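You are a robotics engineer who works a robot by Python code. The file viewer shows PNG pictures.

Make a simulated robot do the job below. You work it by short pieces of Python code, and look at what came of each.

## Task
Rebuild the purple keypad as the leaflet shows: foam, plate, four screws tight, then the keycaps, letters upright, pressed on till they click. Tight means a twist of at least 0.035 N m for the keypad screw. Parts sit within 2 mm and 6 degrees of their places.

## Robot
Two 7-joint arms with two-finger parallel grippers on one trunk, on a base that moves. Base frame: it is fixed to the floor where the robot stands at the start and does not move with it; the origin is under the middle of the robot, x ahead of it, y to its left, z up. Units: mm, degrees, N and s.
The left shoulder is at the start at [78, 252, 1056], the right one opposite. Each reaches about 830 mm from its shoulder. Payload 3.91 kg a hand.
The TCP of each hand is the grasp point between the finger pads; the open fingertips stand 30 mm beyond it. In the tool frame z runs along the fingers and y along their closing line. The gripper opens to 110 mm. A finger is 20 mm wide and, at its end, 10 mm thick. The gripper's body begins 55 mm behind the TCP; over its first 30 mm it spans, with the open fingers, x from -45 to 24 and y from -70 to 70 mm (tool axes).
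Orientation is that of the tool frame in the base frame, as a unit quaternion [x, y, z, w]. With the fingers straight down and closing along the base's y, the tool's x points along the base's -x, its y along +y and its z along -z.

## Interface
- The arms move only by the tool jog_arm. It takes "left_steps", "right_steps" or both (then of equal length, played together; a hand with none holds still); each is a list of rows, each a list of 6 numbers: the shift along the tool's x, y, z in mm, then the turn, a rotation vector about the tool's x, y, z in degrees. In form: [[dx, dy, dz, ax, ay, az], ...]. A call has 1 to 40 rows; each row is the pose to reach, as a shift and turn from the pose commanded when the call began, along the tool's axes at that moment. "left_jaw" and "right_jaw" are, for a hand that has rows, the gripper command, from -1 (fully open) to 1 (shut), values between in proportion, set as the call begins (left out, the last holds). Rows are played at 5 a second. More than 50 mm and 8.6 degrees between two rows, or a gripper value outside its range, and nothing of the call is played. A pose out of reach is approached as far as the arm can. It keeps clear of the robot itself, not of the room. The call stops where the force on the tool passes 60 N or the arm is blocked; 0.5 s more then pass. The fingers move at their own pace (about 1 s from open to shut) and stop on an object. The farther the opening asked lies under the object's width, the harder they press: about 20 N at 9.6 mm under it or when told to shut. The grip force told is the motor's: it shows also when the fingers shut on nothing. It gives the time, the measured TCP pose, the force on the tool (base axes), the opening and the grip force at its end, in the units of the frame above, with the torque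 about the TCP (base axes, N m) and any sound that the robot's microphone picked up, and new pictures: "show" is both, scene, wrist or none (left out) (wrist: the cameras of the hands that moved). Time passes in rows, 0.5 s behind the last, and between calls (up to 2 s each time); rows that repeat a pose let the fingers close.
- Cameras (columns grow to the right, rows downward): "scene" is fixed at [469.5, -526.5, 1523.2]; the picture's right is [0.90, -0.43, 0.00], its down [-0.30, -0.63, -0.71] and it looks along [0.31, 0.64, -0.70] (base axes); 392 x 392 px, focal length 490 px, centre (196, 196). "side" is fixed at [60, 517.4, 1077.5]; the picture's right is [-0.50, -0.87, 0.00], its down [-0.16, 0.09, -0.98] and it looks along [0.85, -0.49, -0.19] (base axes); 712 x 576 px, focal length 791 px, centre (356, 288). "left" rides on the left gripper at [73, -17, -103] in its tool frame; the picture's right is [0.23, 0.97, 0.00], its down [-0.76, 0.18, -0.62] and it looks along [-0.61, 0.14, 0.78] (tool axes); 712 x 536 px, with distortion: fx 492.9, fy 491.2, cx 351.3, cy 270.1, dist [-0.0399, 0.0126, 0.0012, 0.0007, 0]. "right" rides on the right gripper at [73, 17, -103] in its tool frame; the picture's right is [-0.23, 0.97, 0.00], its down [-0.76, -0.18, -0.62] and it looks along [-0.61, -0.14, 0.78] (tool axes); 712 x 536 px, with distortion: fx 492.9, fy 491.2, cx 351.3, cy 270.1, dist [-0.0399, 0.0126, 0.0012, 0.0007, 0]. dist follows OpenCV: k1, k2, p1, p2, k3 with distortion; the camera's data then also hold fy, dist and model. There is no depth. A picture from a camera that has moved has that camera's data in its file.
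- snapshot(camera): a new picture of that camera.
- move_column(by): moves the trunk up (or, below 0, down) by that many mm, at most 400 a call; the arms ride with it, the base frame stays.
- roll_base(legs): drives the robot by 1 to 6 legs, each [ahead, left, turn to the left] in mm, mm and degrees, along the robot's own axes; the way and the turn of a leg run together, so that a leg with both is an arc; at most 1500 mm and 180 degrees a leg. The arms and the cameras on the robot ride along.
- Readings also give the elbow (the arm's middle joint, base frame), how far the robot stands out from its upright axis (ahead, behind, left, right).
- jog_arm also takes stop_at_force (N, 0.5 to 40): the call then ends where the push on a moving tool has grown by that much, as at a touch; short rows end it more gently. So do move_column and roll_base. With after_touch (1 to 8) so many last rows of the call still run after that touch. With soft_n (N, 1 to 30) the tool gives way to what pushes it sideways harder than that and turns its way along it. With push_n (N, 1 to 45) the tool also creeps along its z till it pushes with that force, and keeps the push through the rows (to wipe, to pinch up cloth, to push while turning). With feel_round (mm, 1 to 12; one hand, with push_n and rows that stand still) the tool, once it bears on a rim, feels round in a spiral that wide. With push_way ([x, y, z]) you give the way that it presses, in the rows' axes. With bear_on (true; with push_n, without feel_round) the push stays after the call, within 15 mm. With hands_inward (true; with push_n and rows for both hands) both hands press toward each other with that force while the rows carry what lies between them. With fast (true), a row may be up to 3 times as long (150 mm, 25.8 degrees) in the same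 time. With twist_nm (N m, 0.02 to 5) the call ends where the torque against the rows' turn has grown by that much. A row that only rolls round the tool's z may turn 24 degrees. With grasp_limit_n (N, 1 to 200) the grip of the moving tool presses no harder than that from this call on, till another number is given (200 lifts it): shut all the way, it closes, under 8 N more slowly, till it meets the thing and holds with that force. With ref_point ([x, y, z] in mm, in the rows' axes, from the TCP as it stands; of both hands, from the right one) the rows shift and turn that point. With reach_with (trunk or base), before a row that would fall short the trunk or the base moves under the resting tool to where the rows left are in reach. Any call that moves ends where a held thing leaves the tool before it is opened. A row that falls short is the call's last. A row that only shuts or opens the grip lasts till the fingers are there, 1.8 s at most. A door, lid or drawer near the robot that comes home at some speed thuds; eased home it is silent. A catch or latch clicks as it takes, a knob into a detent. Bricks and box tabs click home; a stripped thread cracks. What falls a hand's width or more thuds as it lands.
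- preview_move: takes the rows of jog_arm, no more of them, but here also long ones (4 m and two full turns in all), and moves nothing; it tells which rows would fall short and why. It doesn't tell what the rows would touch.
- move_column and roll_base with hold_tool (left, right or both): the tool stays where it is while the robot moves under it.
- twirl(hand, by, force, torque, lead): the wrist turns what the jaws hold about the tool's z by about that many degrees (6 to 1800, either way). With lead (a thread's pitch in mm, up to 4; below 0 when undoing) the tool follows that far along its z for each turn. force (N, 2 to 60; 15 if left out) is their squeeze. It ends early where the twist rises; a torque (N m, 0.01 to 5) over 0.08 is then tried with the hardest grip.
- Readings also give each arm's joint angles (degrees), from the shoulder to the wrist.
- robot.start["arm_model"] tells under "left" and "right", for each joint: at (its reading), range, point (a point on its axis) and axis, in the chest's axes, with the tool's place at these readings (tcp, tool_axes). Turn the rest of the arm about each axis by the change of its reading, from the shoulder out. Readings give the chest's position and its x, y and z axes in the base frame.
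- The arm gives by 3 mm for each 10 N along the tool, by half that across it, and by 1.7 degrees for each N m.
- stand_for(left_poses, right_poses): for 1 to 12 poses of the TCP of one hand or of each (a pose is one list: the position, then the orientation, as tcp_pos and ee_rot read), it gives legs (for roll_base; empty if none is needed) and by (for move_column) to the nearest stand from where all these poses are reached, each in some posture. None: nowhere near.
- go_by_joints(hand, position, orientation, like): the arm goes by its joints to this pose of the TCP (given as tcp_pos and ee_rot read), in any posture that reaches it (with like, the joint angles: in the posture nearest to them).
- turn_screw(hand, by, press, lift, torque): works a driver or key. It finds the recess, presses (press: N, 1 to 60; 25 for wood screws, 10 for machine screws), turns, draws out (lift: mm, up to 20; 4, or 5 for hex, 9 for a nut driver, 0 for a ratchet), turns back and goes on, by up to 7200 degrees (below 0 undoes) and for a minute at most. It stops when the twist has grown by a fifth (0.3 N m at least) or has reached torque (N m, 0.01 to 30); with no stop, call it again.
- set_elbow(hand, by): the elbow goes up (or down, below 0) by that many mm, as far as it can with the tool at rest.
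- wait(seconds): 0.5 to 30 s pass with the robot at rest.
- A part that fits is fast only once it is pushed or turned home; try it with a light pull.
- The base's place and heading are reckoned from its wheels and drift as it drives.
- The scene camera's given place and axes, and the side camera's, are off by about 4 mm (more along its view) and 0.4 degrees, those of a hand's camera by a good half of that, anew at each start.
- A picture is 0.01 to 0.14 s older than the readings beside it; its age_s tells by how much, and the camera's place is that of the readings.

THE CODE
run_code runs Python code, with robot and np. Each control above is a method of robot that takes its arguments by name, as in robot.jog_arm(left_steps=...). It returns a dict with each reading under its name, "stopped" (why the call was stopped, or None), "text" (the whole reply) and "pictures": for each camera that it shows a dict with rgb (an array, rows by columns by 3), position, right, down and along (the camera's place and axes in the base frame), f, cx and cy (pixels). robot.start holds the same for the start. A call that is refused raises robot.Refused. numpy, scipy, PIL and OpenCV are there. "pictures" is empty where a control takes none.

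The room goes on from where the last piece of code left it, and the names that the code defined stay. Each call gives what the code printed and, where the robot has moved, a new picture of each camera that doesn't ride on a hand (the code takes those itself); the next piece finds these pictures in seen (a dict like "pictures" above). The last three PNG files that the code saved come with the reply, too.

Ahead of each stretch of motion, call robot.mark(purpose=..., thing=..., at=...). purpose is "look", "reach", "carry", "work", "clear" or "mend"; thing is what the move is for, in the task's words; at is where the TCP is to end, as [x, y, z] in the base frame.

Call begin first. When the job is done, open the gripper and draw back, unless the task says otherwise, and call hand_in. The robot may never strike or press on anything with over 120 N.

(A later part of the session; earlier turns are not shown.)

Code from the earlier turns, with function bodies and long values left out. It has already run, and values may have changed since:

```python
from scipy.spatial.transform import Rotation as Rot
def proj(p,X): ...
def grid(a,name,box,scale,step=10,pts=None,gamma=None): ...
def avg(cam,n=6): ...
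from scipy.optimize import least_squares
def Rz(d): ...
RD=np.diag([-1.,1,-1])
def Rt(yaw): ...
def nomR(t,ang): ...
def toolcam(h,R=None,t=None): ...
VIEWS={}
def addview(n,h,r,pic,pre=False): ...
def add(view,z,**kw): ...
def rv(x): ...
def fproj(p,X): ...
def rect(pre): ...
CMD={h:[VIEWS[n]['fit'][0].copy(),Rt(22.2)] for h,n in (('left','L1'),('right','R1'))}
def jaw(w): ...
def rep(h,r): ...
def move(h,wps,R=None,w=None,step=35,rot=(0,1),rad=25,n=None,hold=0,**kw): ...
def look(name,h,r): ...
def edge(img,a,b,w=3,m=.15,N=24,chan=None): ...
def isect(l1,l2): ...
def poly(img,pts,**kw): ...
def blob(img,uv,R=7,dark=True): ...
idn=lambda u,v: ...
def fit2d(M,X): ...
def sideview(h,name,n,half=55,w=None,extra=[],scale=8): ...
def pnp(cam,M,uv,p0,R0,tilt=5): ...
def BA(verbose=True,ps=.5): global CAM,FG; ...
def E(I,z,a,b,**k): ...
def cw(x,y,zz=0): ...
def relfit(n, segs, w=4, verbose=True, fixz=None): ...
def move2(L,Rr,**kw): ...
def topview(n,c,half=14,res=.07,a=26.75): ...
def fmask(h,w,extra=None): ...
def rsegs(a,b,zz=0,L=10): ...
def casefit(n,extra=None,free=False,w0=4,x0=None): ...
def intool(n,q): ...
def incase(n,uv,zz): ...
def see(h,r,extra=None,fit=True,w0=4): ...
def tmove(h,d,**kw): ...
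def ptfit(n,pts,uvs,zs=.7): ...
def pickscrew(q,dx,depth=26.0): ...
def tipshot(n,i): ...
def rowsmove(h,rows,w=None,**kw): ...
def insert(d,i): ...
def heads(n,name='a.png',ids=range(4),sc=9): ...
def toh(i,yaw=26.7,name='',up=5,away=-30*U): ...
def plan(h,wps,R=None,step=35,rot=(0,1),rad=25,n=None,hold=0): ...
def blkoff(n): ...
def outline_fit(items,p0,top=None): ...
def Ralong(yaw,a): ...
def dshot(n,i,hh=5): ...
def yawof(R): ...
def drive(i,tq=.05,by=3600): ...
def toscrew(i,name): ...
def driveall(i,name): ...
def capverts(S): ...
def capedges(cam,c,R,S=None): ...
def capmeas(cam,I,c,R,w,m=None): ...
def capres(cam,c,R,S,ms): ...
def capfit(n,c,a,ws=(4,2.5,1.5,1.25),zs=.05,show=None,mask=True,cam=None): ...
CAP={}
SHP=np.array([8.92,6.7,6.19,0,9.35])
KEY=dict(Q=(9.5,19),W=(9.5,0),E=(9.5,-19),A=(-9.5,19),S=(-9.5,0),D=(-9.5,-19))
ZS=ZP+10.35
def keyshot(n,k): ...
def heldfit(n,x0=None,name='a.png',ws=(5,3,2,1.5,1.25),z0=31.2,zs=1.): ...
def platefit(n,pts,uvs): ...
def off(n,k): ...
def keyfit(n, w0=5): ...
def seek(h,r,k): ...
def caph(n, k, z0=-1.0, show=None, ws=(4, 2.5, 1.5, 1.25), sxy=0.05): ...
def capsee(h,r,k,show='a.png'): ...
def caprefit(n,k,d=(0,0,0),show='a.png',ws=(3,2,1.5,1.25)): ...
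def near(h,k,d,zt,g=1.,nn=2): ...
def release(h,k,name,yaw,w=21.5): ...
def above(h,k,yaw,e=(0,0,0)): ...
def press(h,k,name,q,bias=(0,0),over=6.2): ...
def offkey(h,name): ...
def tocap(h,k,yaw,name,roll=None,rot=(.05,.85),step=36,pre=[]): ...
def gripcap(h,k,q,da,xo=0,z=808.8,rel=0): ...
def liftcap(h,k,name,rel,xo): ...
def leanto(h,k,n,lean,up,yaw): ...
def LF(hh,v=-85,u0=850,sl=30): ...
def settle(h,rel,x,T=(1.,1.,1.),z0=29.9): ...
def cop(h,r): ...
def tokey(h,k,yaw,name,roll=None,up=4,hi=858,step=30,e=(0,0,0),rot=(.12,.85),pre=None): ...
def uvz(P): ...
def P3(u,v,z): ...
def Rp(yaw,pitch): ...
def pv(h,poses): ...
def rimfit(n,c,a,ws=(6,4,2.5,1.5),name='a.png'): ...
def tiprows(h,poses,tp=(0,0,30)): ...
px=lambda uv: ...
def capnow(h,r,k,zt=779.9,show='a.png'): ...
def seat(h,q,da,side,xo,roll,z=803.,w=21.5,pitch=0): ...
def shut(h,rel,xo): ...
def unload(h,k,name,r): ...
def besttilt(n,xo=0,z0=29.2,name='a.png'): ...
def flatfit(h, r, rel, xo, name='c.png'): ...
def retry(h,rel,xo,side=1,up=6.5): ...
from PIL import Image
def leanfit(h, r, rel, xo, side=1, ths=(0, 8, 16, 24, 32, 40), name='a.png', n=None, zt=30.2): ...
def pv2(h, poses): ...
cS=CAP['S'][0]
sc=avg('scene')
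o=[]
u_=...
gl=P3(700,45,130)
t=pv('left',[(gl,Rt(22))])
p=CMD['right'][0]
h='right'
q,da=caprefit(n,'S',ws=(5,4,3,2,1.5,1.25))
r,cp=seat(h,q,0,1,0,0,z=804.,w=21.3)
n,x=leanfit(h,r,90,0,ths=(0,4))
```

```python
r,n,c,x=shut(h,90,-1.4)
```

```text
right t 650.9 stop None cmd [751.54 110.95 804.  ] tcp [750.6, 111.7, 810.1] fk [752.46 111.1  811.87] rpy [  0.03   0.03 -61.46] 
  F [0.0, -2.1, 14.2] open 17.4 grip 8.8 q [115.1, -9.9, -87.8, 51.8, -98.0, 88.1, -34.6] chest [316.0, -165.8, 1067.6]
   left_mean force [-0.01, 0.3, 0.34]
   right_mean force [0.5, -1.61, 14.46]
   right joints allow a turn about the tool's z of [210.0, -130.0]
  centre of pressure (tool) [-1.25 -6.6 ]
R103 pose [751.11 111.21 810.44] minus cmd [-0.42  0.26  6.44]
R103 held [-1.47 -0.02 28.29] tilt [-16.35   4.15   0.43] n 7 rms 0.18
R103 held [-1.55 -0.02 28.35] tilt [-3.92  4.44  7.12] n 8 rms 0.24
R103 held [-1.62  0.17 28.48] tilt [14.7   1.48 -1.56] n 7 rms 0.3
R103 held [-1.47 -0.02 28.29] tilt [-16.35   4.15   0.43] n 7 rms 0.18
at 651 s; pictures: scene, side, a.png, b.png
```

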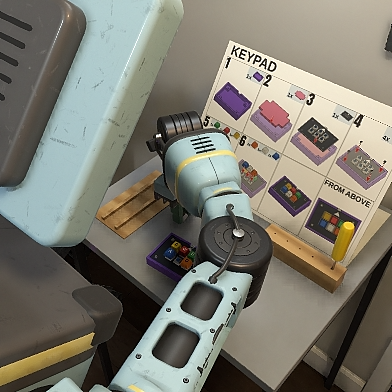

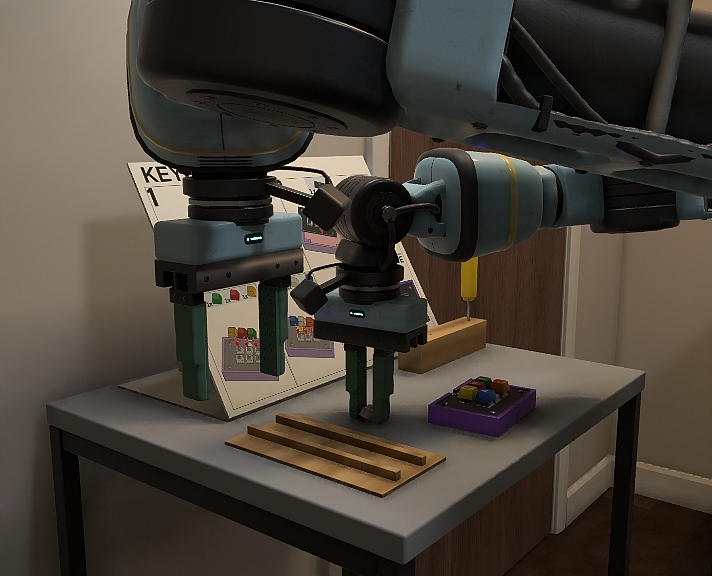

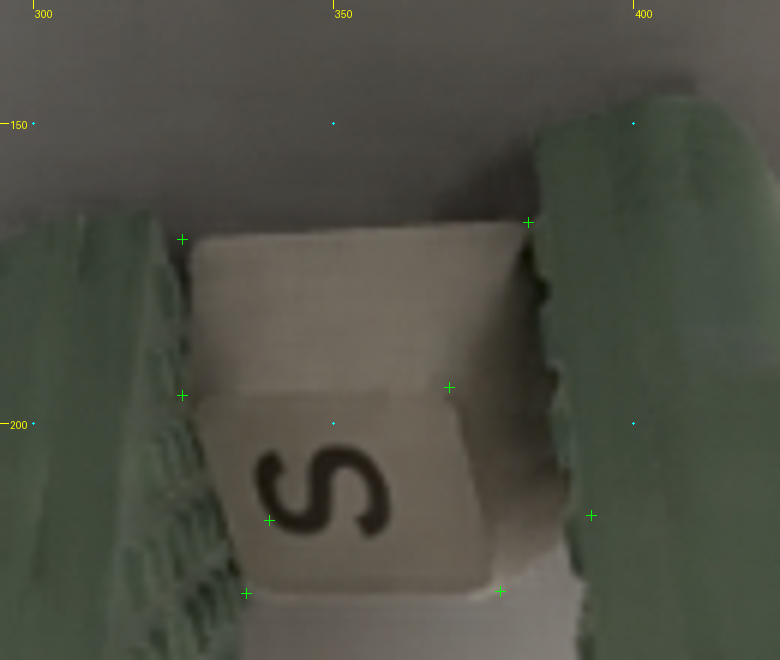

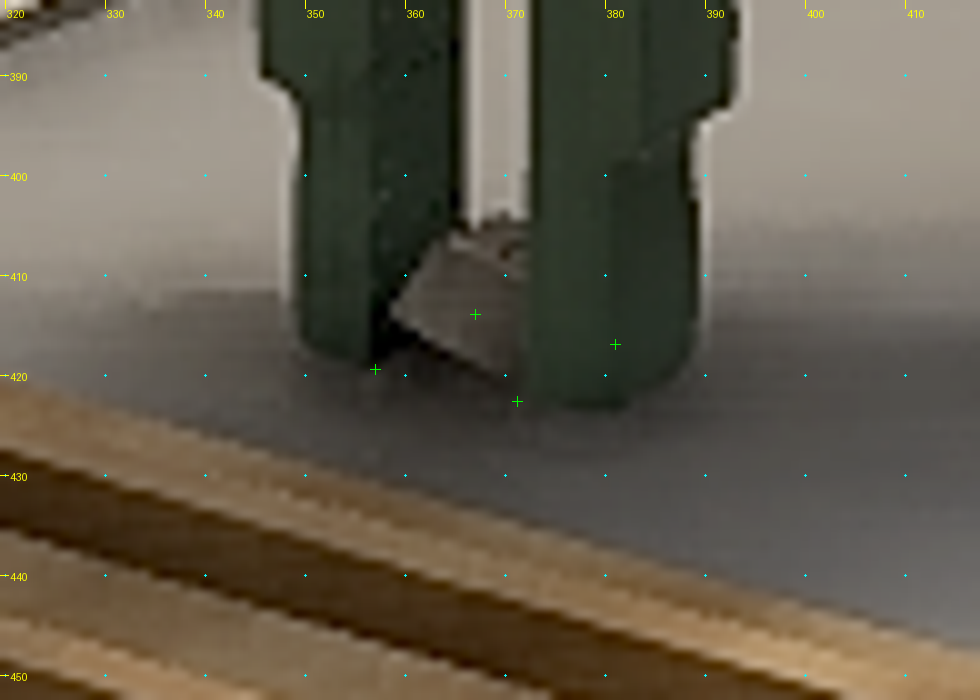

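```python
_,xl=leanfit(h,r,90,-1.4,ths=(12,16,20),n=n,zt=30.0,name='c.png')
r=unload(h,'S','white keycap S',r)
n=see(h,r,fit=False);VIEWS[n]['rel']=90;c,x=heldfit(n,x0=np.array([-1.4,0,0,-16,0,0.]),z0=27.6,ws=(3,2,1.5,1.25),zs=.3)
_,xl=leanfit(h,r,90,-1.4,ths=(12,16,20),n=n,zt=30.0,name='c.png')
sideview(h,'b.png',n,half=35,scale=10)
for ln in(16,):
    R=Rt(-241.1)@rv([ln,0,0]);g=cw(*KEY['S'],ZS+2)-R@[0,0,27.6]
    print(pv2('right',[(cS+[0,0,70],-150,[0,0,0]),(g+[0,0,20],-241.1,[ln,0,0]),(g,-241.1,[ln,0,0])]))
```

```text
R103 x, low edge y, tilt, yaw, dz [-1.36 -7.44 20.48 -1.17  0.1 ] score [np.float64(0.46), np.float64(0.46), np.float64(0.46), np.float64(0.46)] tilts [np.float64(20.5), np.float64(20.5), np.float64(20.5), np.float64(20.5)] high edge y 9.27 open 17.4
right t 651.7 stop None cmd [751.53 111.22 816.98] tcp [752.0, 110.2, 817.4] fk [752.35 109.92 817.39] rpy [  0.02  -0.01 -61.48] 
  F [-0.2, -0.3, -1.6] open 17.4 grip 6.3 q [115.7, -9.5, -87.5, 52.5, -97.7, 88.7, -34.3] chest [315.4, -165.4, 1066.9]
   right joints allow a turn about the tool's z of [210.0, -130.0]
R104 pose [752.07 110.69 816.76] minus cmd [ 0.54 -0.53 -0.22]
R104 held [-1.05  0.05 27.54] tilt [-16.04   4.12   0.42] n 7 rms 0.08
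R104 x, low edge y, tilt, yaw, dz [-1.38 -7.39 20.51 -1.24  0.08] score [np.float64(0.43), np.float64(0.43), np.float64(0.43), np.float64(0.46)] tilts [np.float64(20.5), np.float64(20.5), np.float64(20.5), np.float64(20.9)] high edge y 9.32 open 17.4
every row is in reach
at 652 s; pictures: scene, side, a.png, c.png, b.png
```

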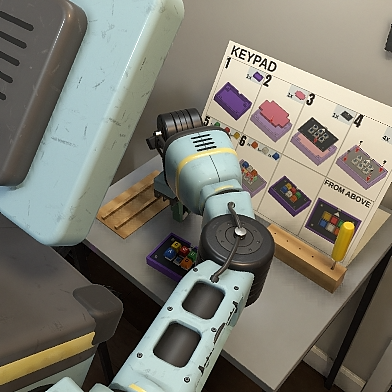

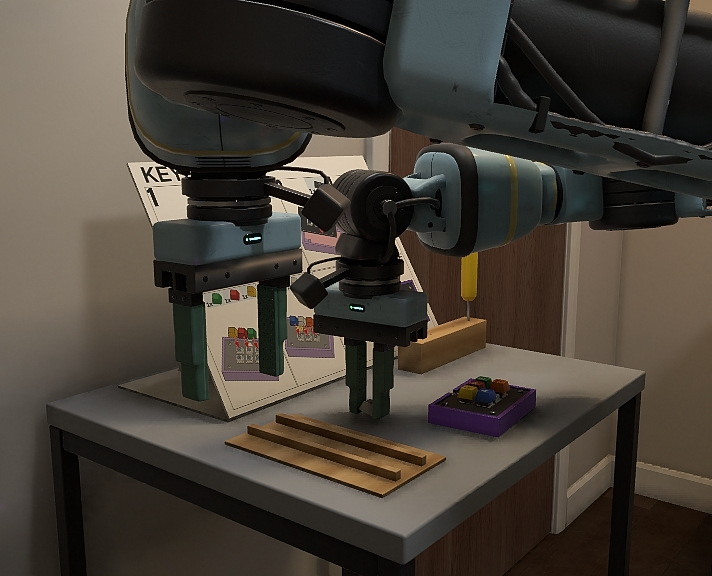

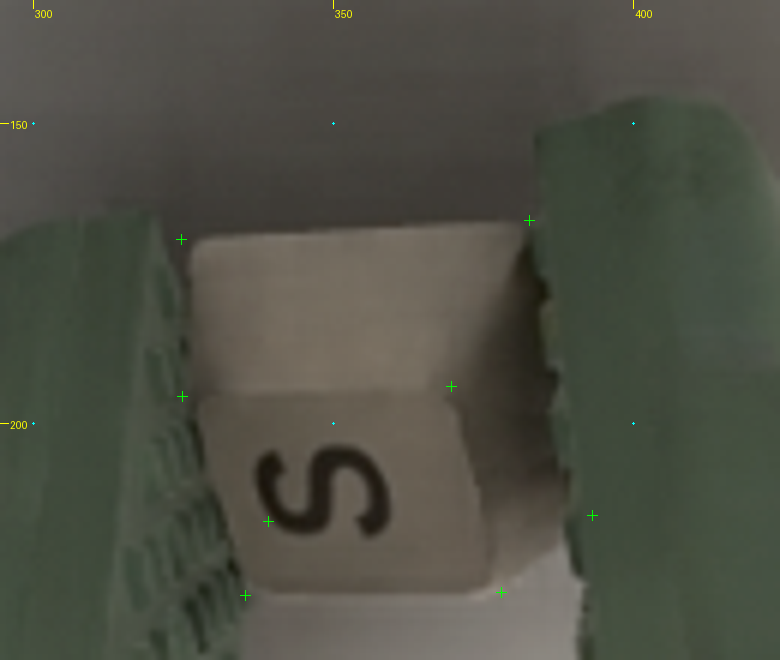

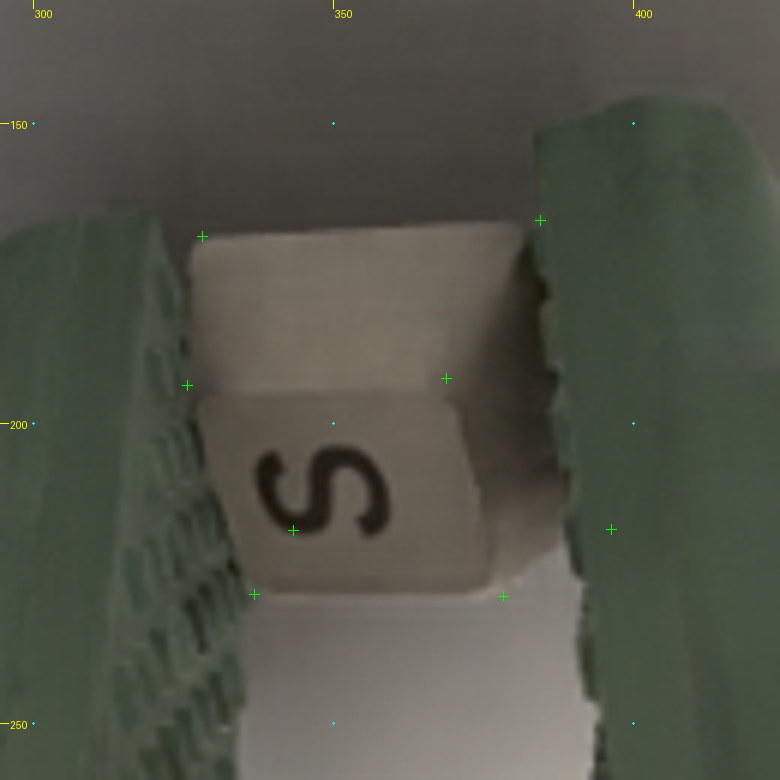

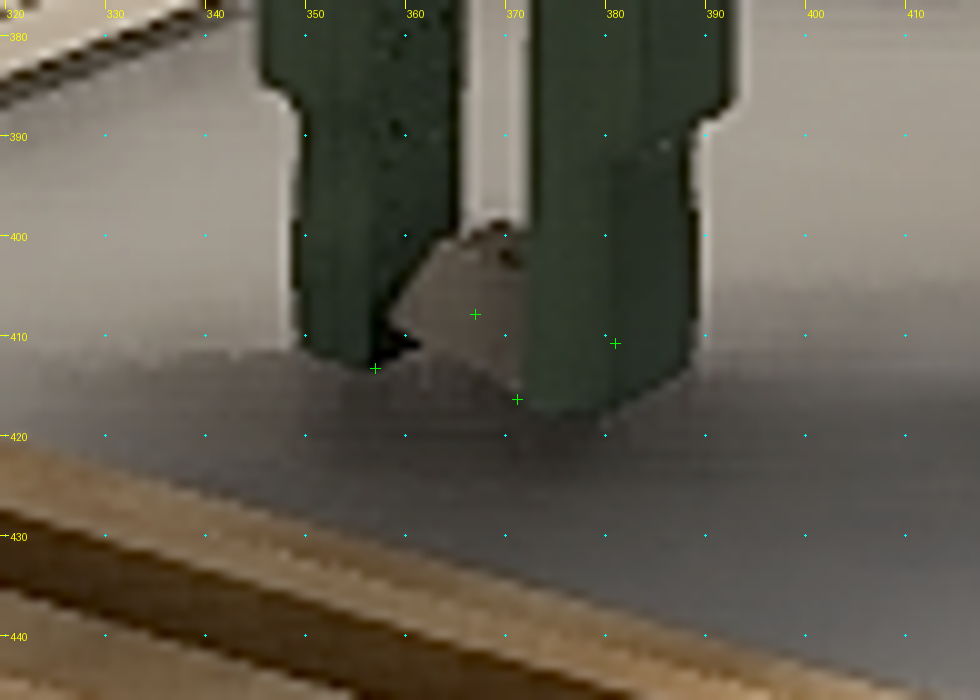

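```python
cam=toolcam('right')
def Z(p):return np.array([295,130])+(np.array(p,float))/6-.5+1/12
EA={'bn':((215,238),(525,172)),'tn':((275,369),(505,329)),'tf':((325,577),(545,530)),'tr':((522,340),(557,510)),'tl':((259,395),(303,560)),'sl':((200,262),(262,475))}
EB={'bn':((205,239),(510,223)),'tn':((215,396),(440,391)),'tf':((260,596),(480,594)),'tr':((457,405),(490,545)),'tl':((199,412),(240,570)),'sl':((189,260),(190,370))}
def lines(nm,E):
    I=VIEWS[nm]['rgb'];return {k:edge(I,Z(a),Z(b),w=2,m=0,N=12) for k,(a,b) in E.items()}
def letter(nm,c):
    I=VIEWS[nm]['rgb'].mean(2);c=Z(c);yy,xx=np.mgrid[:I.shape[0],:I.shape[1]];m=((xx-c[0])/14.5)**2+((yy-c[1])/12)**2<1
    bg=np.percentile(I[m],75);w=np.clip((bg*.85-I)/(bg*.4),0,1)*m;return np.array([(w*xx).sum(),(w*yy).sum()])/w.sum()
LA,LB=lines('R102',EA),lines('R104',EB);la,lb=letter('R102',(383,452)),letter('R104',(322,492));print(la,lb,letter('R103',(322,492)))
for k in LA:print(k,LA[k][:2],LB[k][:2])
```

```text
[358.51 205.08] [348.06 211.4 ] [347.91 211.39]
bn (array([357.01, 162.73]), array([ 0.98, -0.21])) (array([353.69, 167.79]), array([ 1.  , -0.06]))
tn (array([358.43, 187.28]), array([ 0.98, -0.2 ])) (array([347.99, 194.8 ]), array([ 1.  , -0.03]))
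tf (array([365.32, 223.16]), array([ 0.98, -0.2 ])) (array([356.3 , 228.47]), array([1., 0.]))
tr (array([384.95, 201.01]), array([0.2 , 0.98])) (array([373.12, 207.94]), array([0.28, 0.96]))
tl (array([340.3 , 207.05]), array([0.27, 0.96])) (array([330.7 , 211.03]), array([0.28, 0.96]))
sl (array([333.78, 191.71]), array([0.35, 0.94])) (array([326.55, 181.45]), array([ 0.01, -1.  ]))
at 652 s; pictures: none, as the robot has not moved
```

```python
Vv=capverts(SHP);R0=RD@Rz(90)
def idx(sx,sy,top):
    T=Vv@R0.T;return [i for i in range(8) if np.sign(T[i,0])==sx and np.sign(T[i,1])==sy and (i>3)==top][0]
ID={'bn':(idx(1,-1,0),idx(1,1,0)),'tn':(idx(1,-1,1),idx(1,1,1)),'tf':(idx(-1,-1,1),idx(-1,1,1)),'tr':(idx(1,1,1),idx(-1,1,1)),'tl':(idx(1,-1,1),idx(-1,-1,1)),'bl':(idx(1,-1,0),idx(-1,-1,0)),'sn':(idx(1,-1,0),idx(1,-1,1))}
def res(L,c,R,keys):
    o=[]
    for k,kk in keys:
        i,j=ID[kk];a,b=fproj(cam,c+R@Vv[i]),fproj(cam,c+R@Vv[j]);d=(b-a)/np.linalg.norm(b-a)
        o+=[np.dot(L[k][0]+s*10*L[k][1]*np.sign(L[k][1]@d)-a,[-d[1],d[0]]) for s in(-1,1)]
    return np.array(o)
K=[(k,k) for k in('bn','tn','tf','tr')]
sA=least_squares(lambda x:res(LA,np.array([x[0],x[1],30.]),rv([0,0,x[2]])@R0,K+[('tl','tl'),('sl','bl')]),[-1.4,.7,0]);print('A',sA.x,sA.fun)
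cA,RA=np.array([*sA.x[:2],30.]),rv([0,0,sA.x[2]])@R0;bias=res(LA,cA,RA,K)
lp=least_squares(lambda x:fproj(cam,cA+RA@[x[0],x[1],9.35])-la,[0,0]).x;lp=np.r_[lp,9.35];print('letter',lp)
for sp,sz in((.01,.01),(3,.3),(.01,3),(10,10)):
    def P(x):
        R=rv([0,0,x[3]])@rv([0,x[5],0])@rv([-x[2],0,0]);return np.array([x[0],x[1],30+x[4]])+R@[0,8.92,0],R@R0
    f=lambda x:np.r_[(res(LB,*P(x),K)-bias)/.2,(fproj(cam,P(x)[0]+P(x)[1]@lp)-lb)/.15,x[4]/sz,x[5]/sp]
    s=least_squares(f,[-1.4,-8,18,0,0,0]);print(s.x,'centre',P(s.x)[0],'res',s.fun*.2,'slant',res(LB,*P(s.x),[('sl','sn')]))
```

```text
A [-1.4   0.9  -0.67] [-0.55 -0.4   0.23  0.37  0.24  0.14  0.67  1.04 -0.54 -0.18  0.14 -1.23]
letter [-1.28  0.35  9.35]
[-1.73 -7.53 19.18 -2.43  0.    0.  ] centre [-1.38  0.89 27.07] res [-0.22  0.12  0.48  0.88 -1.19 -0.54 -0.18 -0.55  0.56 -0.39  0.01  0.04] slant [ 0.82 -0.37]
[-1.34 -8.13 16.9  -1.29  0.31  3.31] centre [-1.3   0.4  27.72] res [ 0.22  0.31 -0.21 -0.03 -0.54  0.02  0.14 -0.55  0.3  -0.23  0.21  0.22] slant [-0.86 -0.79]
[-2.29 -7.71 18.88 -2.35  0.94  0.  ] centre [-1.94  0.73 28.05] res [-0.46 -0.1   0.44  0.86 -0.99 -0.29 -0.23 -0.63  0.63 -0.52  0.06  0.04] slant [ 0.89 -0.18]
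[-1.62 -8.22 16.76 -1.25  0.8   3.32] centre [-1.59  0.32 28.23] res [ 0.09  0.19 -0.23 -0.04 -0.43  0.15  0.12 -0.59  0.34 -0.3   0.02  0.07] slant [-0.81 -0.68]
at 652 s; pictures: none, as the robot has not moved
```

```python
CIN=np.array([-1.1,0.3,27.3]);CT=np.array([-16.8,2.5,0.])
p0,R0_=CMD[h];c0=p0+R0_@CIN;g=cw(*KEY['S'],ZS+8.5);y0=yawof(R0_);y1=-241.1
xy=lambda s:c0[:2]+(g[:2]-c0[:2])*s
from scipy.interpolate import PchipInterpolator
T=[0,.2,.4,.6,.75,.87,1];Pth=PchipInterpolator(T,np.array([c0,[*xy(.1),800],[*xy(.33),820],[*xy(.68),832],[*xy(.92),832],[*xy(1),827],g]))
rows=[];N_=26
for t in np.arange(1,N_+1)/N_:
    R=Rt(y0+(y1-y0)*min(1,t/.87))@rv(CT*np.clip((t-.35)/.52,0,1)).T;p=Pth(t)-R@CIN;w=Rot.from_matrix(R0_.T@R).as_rotvec(degrees=True)
    if w[2]<0:a=np.linalg.norm(w);w=w/a*(a-360)
    rows.append([float(v) for v in np.r_[R0_.T@(p-p0),w]])
rows+=[rows[-1]]*2
t=robot.preview_move(right_steps=rows)['text'];print(t,y0,rows[-1]);assert 'every row' in t
robot.mark(purpose='carry',thing='white keycap S',at=list(p-[0,0,7]))
r=rowsmove(h,rows)
n,d=seek(h,r,'S');VIEWS[n]['rel']=90;keyshot(n,'S');print('letter',letter(n,(322,492)),lb)
```

```text
every row is in reach -61.30000000000002 [-75.86278446756789, -115.08050418770887, -26.30487199988079, 3.954166904435033, 26.257140131047567, 177.83069405872138]
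right t 657.3 stop None cmd [687.02 -10.59 843.29] tcp [687.7, -9.6, 844.1] fk [687.99 -11.03 844.61] rpy [-16.84  -2.5  119.52] 
  F [-0.4, -0.2, 0.0] open 17.4 grip 5.6 q [105.4, 15.9, -77.6, 111.4, -119.8, 98.4, 172.3] chest [315.5, -165.3, 1066.9]
   left_mean force [0.3, 0.2, -0.76]
   right_mean force [-0.09, -0.09, -0.2]
   right joints allow a turn about the tool's z of [10.0, -350.0]
R105 pose [687.56 -10.33 843.77] minus cmd [0.54 0.25 0.49]
R105 keyfit [ 0.29 -0.24  0.82  0.11] n 15 rms 0.16
stem-cap (base) [-0.22 -0.56 -8.17] true-cmd [ 0.25  0.5  -0.33] yaw err 0.29
letter [346.89 211.43] [348.06 211.4 ]
at 657 s; pictures: scene, side, a.png, b.png
```

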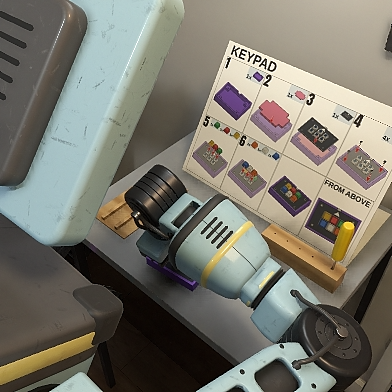

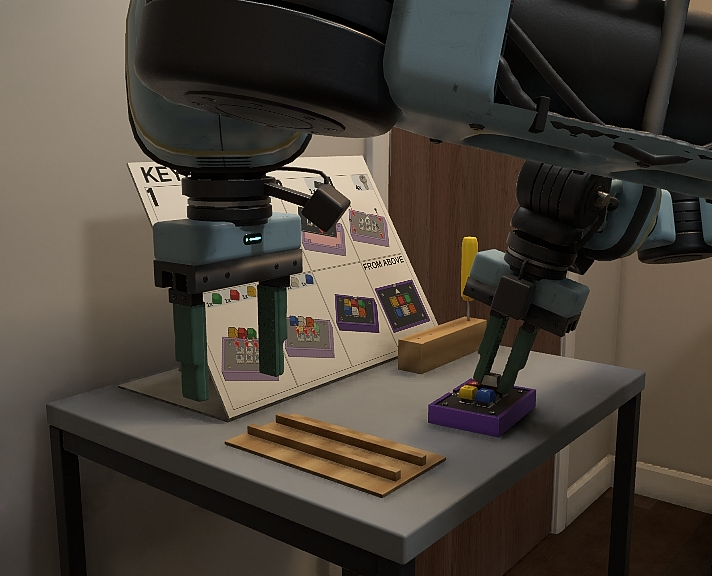

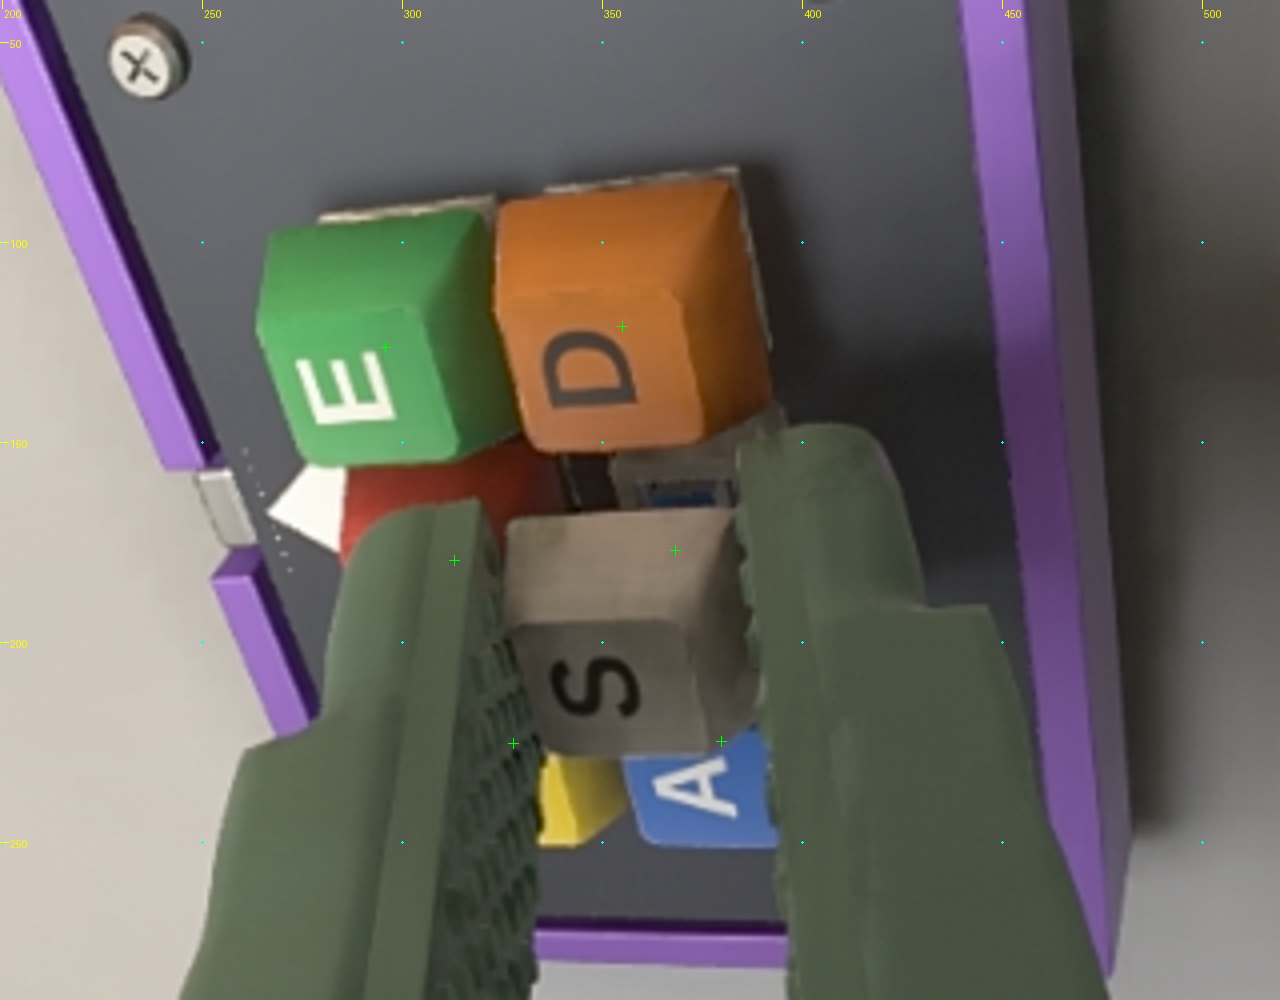

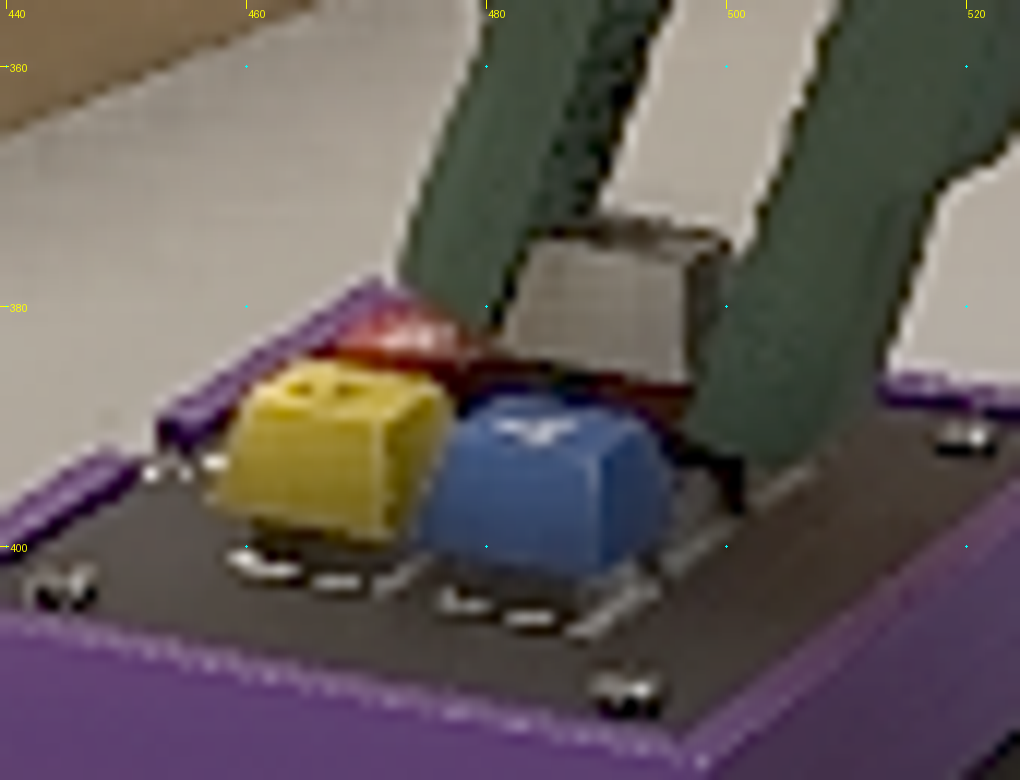

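```python
for k in 'DE':caph(n,k,z0=-3);caph(n,k,z0=-3,sxy=3)
caph(n,'S',z0=8.2,sxy=3,show='c.png',ws=(3,2,1.5,1.25));caph(n,'S',z0=8.2,ws=(3,2,1.5,1.25))
LC=lines(n,EB)
for k in LC:print(k,np.round(np.dot(LC[k][0]-LB[k][0],[-LB[k][1][1],LB[k][1][0]]),2),end='; ')
print('\ncase axes',Rz(-28.9)@d)
c,x=heldfit(n,x0=np.array([-1.1,0.3,0,-16.8,2.5,0.]),z0=27.3,ws=(2,1.5,1.25),zs=.3)
v=VIEWS[n];cc,aa=v['case'];sd=avg('side')
pts=np.vstack([cw(*KEY[k],ZS-3)+capverts(SHP)@Rz(28.9).T for k in 'AQ']+[cw(*KEY['S'],ZS)-d+capverts(SHP)@Rz(28.9).T])
grid(sd['rgb'],'b.png',(450,360,515,410),16,step=20,gamma=.6,pts=proj(CAM['side'],pts))
```

```text
R105 D lower edge over stem top -3.21 xy [-0.1   0.06] yaw 0.3 n 12 rms 0.34
R105 D lower edge over stem top 0.18 xy [-1.67 -1.72] yaw -0.4 n 12 rms 0.47
R105 E lower edge over stem top -3.16 xy [-0.04  0.08] yaw -1.7 n 12 rms 0.42
R105 E lower edge over stem top -4.17 xy [0.41 0.59] yaw -0.8 n 12 rms 0.35
R105 S lower edge over stem top 7.89 xy [0.72 0.49] yaw -0.4 n 6 rms 0.27
R105 S lower edge over stem top 8.92 xy [ 0.11 -0.06] yaw 0.3 n 6 rms 0.47
bn -0.18; tn -0.12; tf 0.57; tr 0.24; tl 0.02; sl -0.52; 
case axes [-0.46 -0.38 -8.17]
R105 held [-0.79 -0.06 27.32] tilt [-15.66   4.42   0.51] n 6 rms 0.08
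at 657 s; pictures: c.png, a.png, b.png
```

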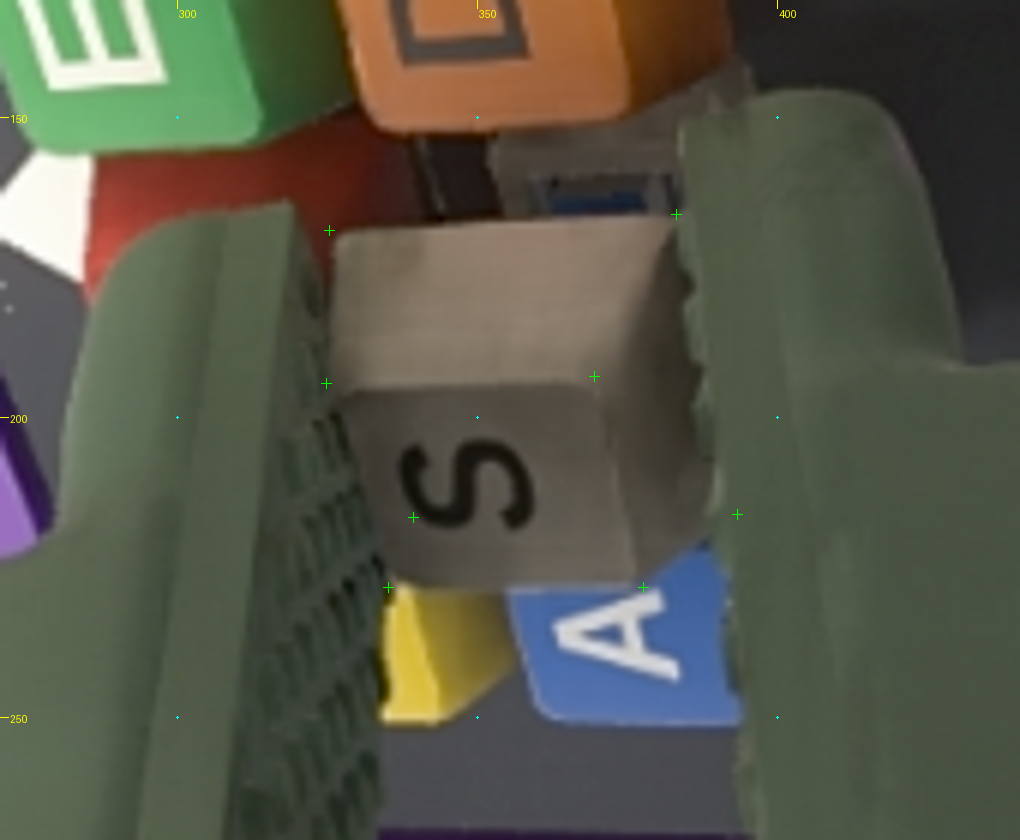

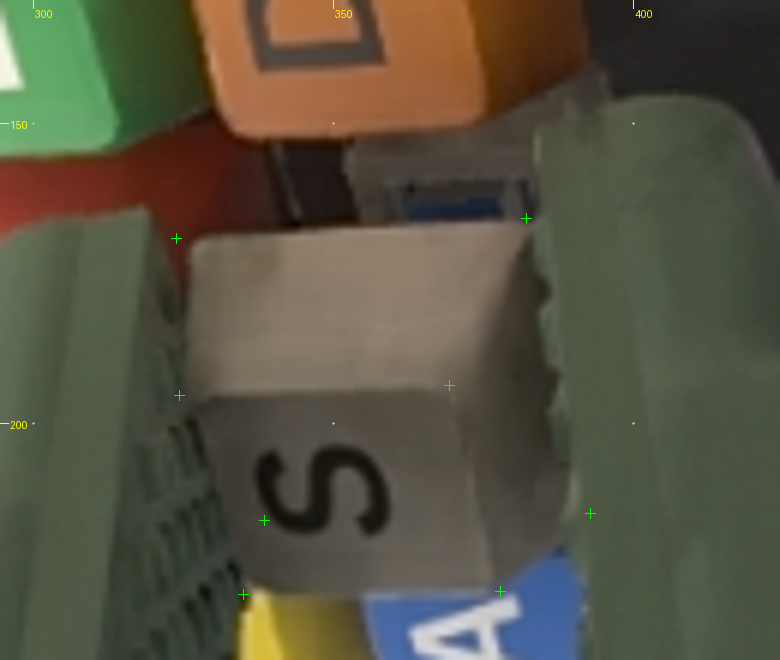

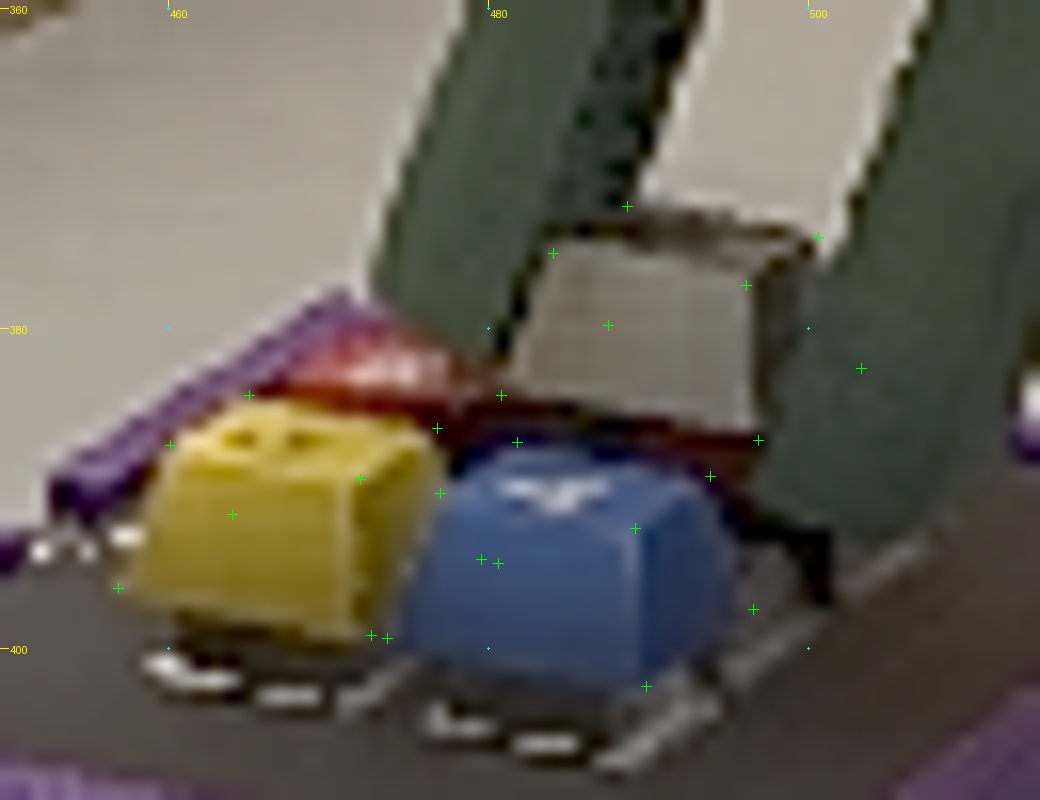

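```python
r,n,d=near(h,'S',d,2.2,g=.7,nn=3);keyshot(n,'S');VIEWS[n]['rel']=90
print('case axes',Rz(-28.9)@d)
for k in 'DE':caph(n,k,z0=-3)
def sidechk(d):
    sd=avg('side');pts=np.vstack([cw(*KEY[k],ZS-3)+capverts(SHP)@Rz(28.9).T for k in 'AQ']+[cw(*KEY['S'],ZS)-d+capverts(SHP)@Rz(28.9).T])
    grid(sd['rgb'],'b.png',(450,360,515,410),16,step=20,gamma=.6,pts=proj(CAM['side'],pts))
sidechk(d)
c,x=heldfit(n,x0=np.array([-1.1,0.3,0,-16.8,2.5,0.]),z0=27.3,ws=(2,1.5,1.25),zs=.3,name='c.png')
```

```text
right t 658.4 stop None cmd [686.87 -10.97 837.31] tcp [687.6, -10.3, 838.0] fk [687.16 -11.48 837.79] rpy [-16.92  -2.68 119.63] 
  F [-1.7, 3.6, 1.0] open 17.4 grip 6.2 q [104.7, 16.2, -78.1, 111.6, -120.6, 97.7, 172.2] chest [315.4, -165.0, 1066.9]
   right joints allow a turn about the tool's z of [10.0, -350.0]
   heard click, click
R106 pose [686.78 -10.58 837.34] minus cmd [-0.09  0.4   0.02]
R106 keyfit [-0.02 -0.6   0.24  0.25] n 15 rms 0.12
stem-cap (base) [ 0.28 -0.79 -2.33] true-cmd [-0.07  1.   -0.22] yaw err 0.26
case axes [-0.14 -0.83 -2.33]
R106 D lower edge over stem top -5.43 xy [-0.12  0.1 ] yaw -0.6 n 12 rms 0.33
R106 E lower edge over stem top -3.49 xy [-0.   -0.03] yaw 1.2 n 11 rms 0.45
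R106 held [-0.89  0.03 27.16] tilt [-16.08   3.55   0.87] n 6 rms 0.19
at 658 s; pictures: scene, side, a.png, b.png, c.png
```

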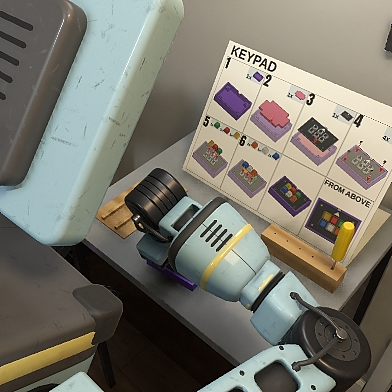

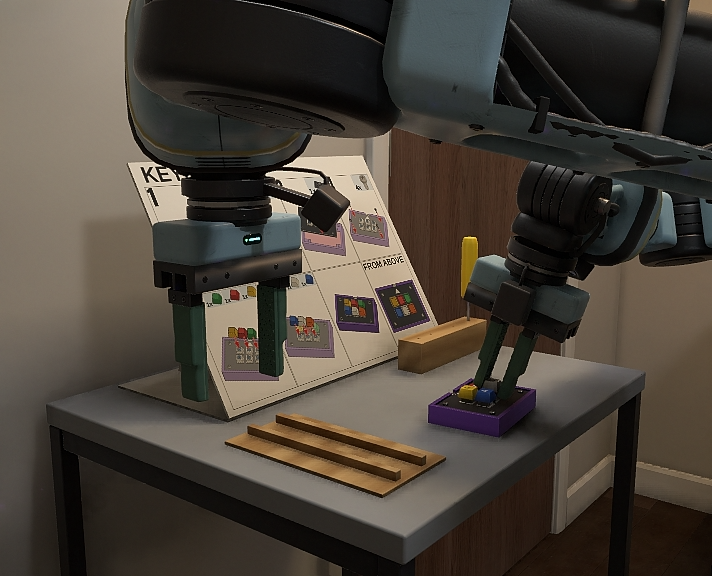

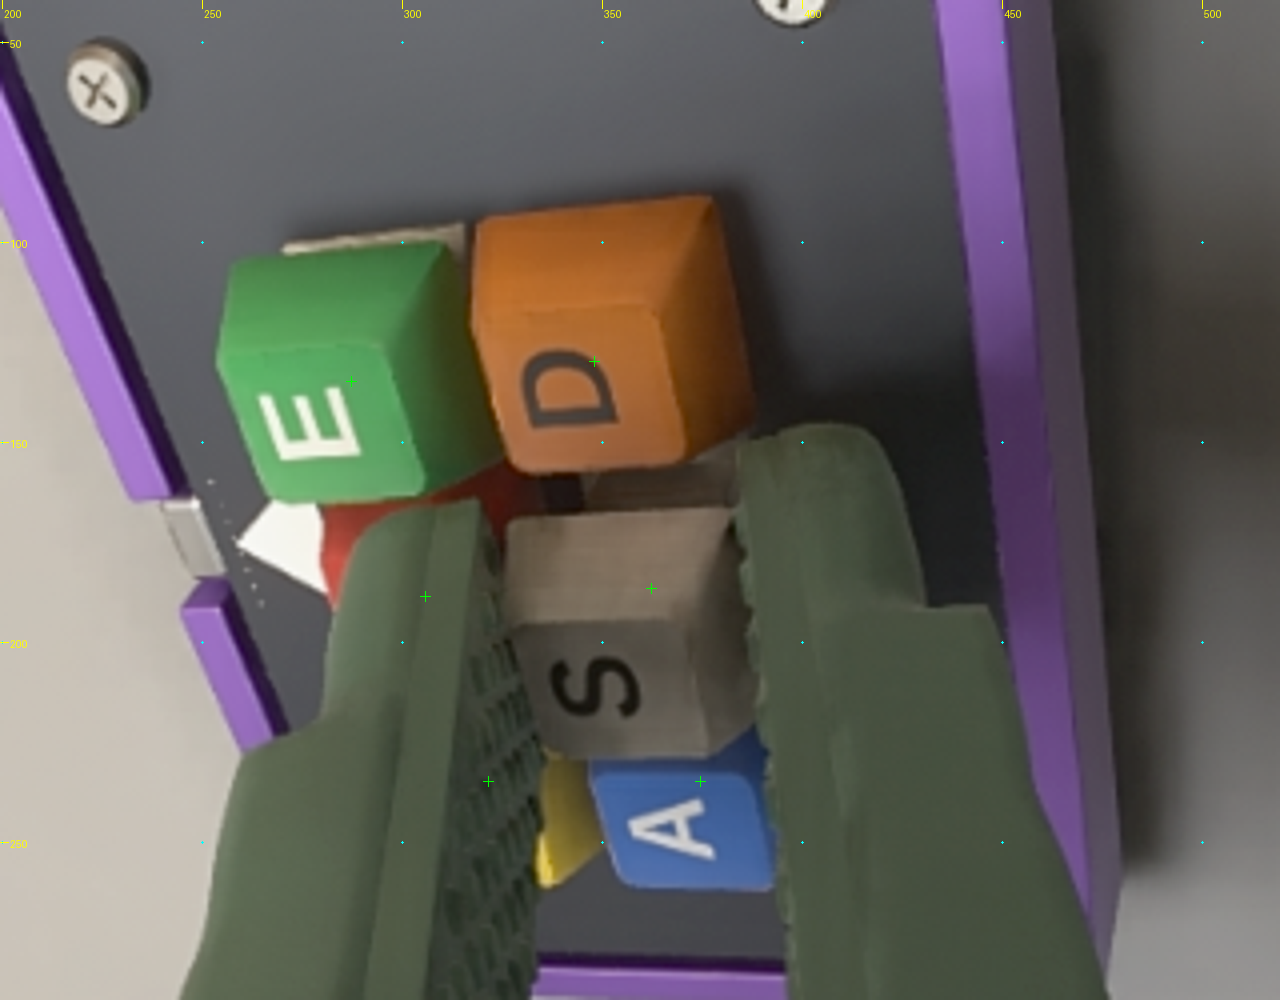

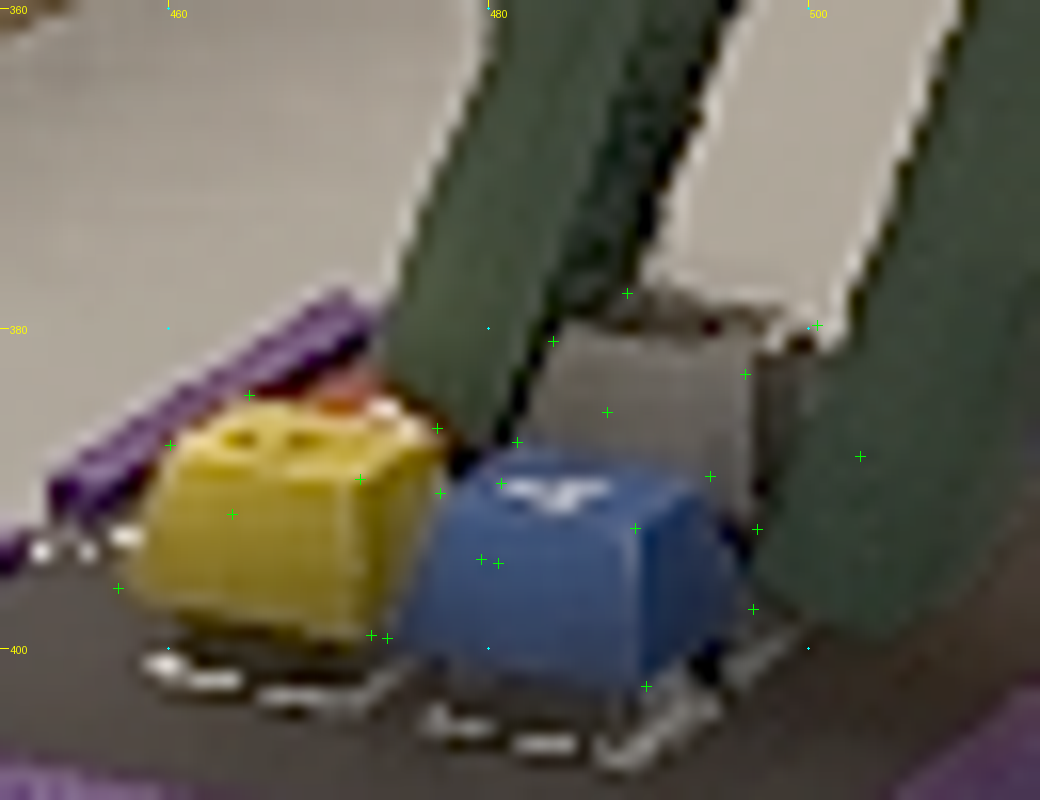

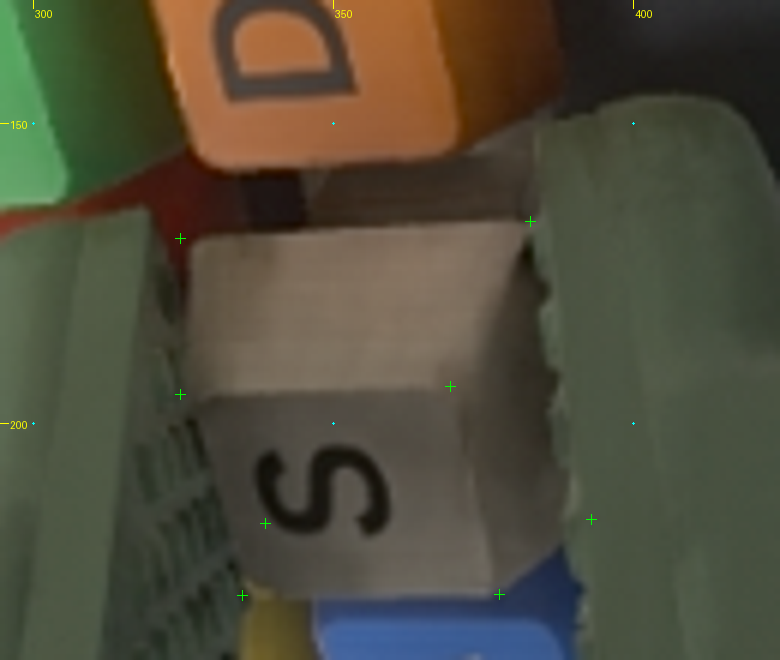

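```python
r=move(h,[CMD[h][0]+Rz(28.9)@np.array([-0.3,-0.6,0])],n=1,hold=2)
n,d=seek(h,r,'S');keyshot(n,'S');VIEWS[n]['rel']=90
print('case axes',Rz(-28.9)@d)
for k in 'DE':caph(n,k,z0=-5 if k=='D' else -3)
sidechk(d)
```

```text
right t 659.1 stop None cmd [686.9  -11.65 837.31] tcp [687.6, -10.4, 838.0] fk [687.21 -11.63 837.79] rpy [-16.92  -2.68 119.62] 
  F [-0.8, 2.1, 1.2] open 17.4 grip 6.1 q [104.7, 16.2, -78.1, 111.6, -120.6, 97.7, 172.2] chest [315.4, -165.1, 1066.9]
   left_mean force [0.27, 0.02, 0.23]
   right_mean force [-0.69, 3.03, 0.89]
   right joints allow a turn about the tool's z of [10.0, -350.0]
R107 pose [686.83 -10.69 837.34] minus cmd [-0.06  0.95  0.02]
R107 keyfit [-0.01 -0.64  0.49  0.35] n 15 rms 0.15
stem-cap (base) [ 0.25 -0.73 -2.08] true-cmd [-0.06  1.6  -0.47] yaw err 0.15
case axes [-0.14 -0.76 -2.08]
R107 D lower edge over stem top -5.7 xy [-0.12  0.1 ] yaw -0.7 n 12 rms 0.31
R107 E lower edge over stem top -3.46 xy [-0.03  0.02] yaw 1.4 n 11 rms 0.39
at 659 s; pictures: scene, side, a.png, b.png
```

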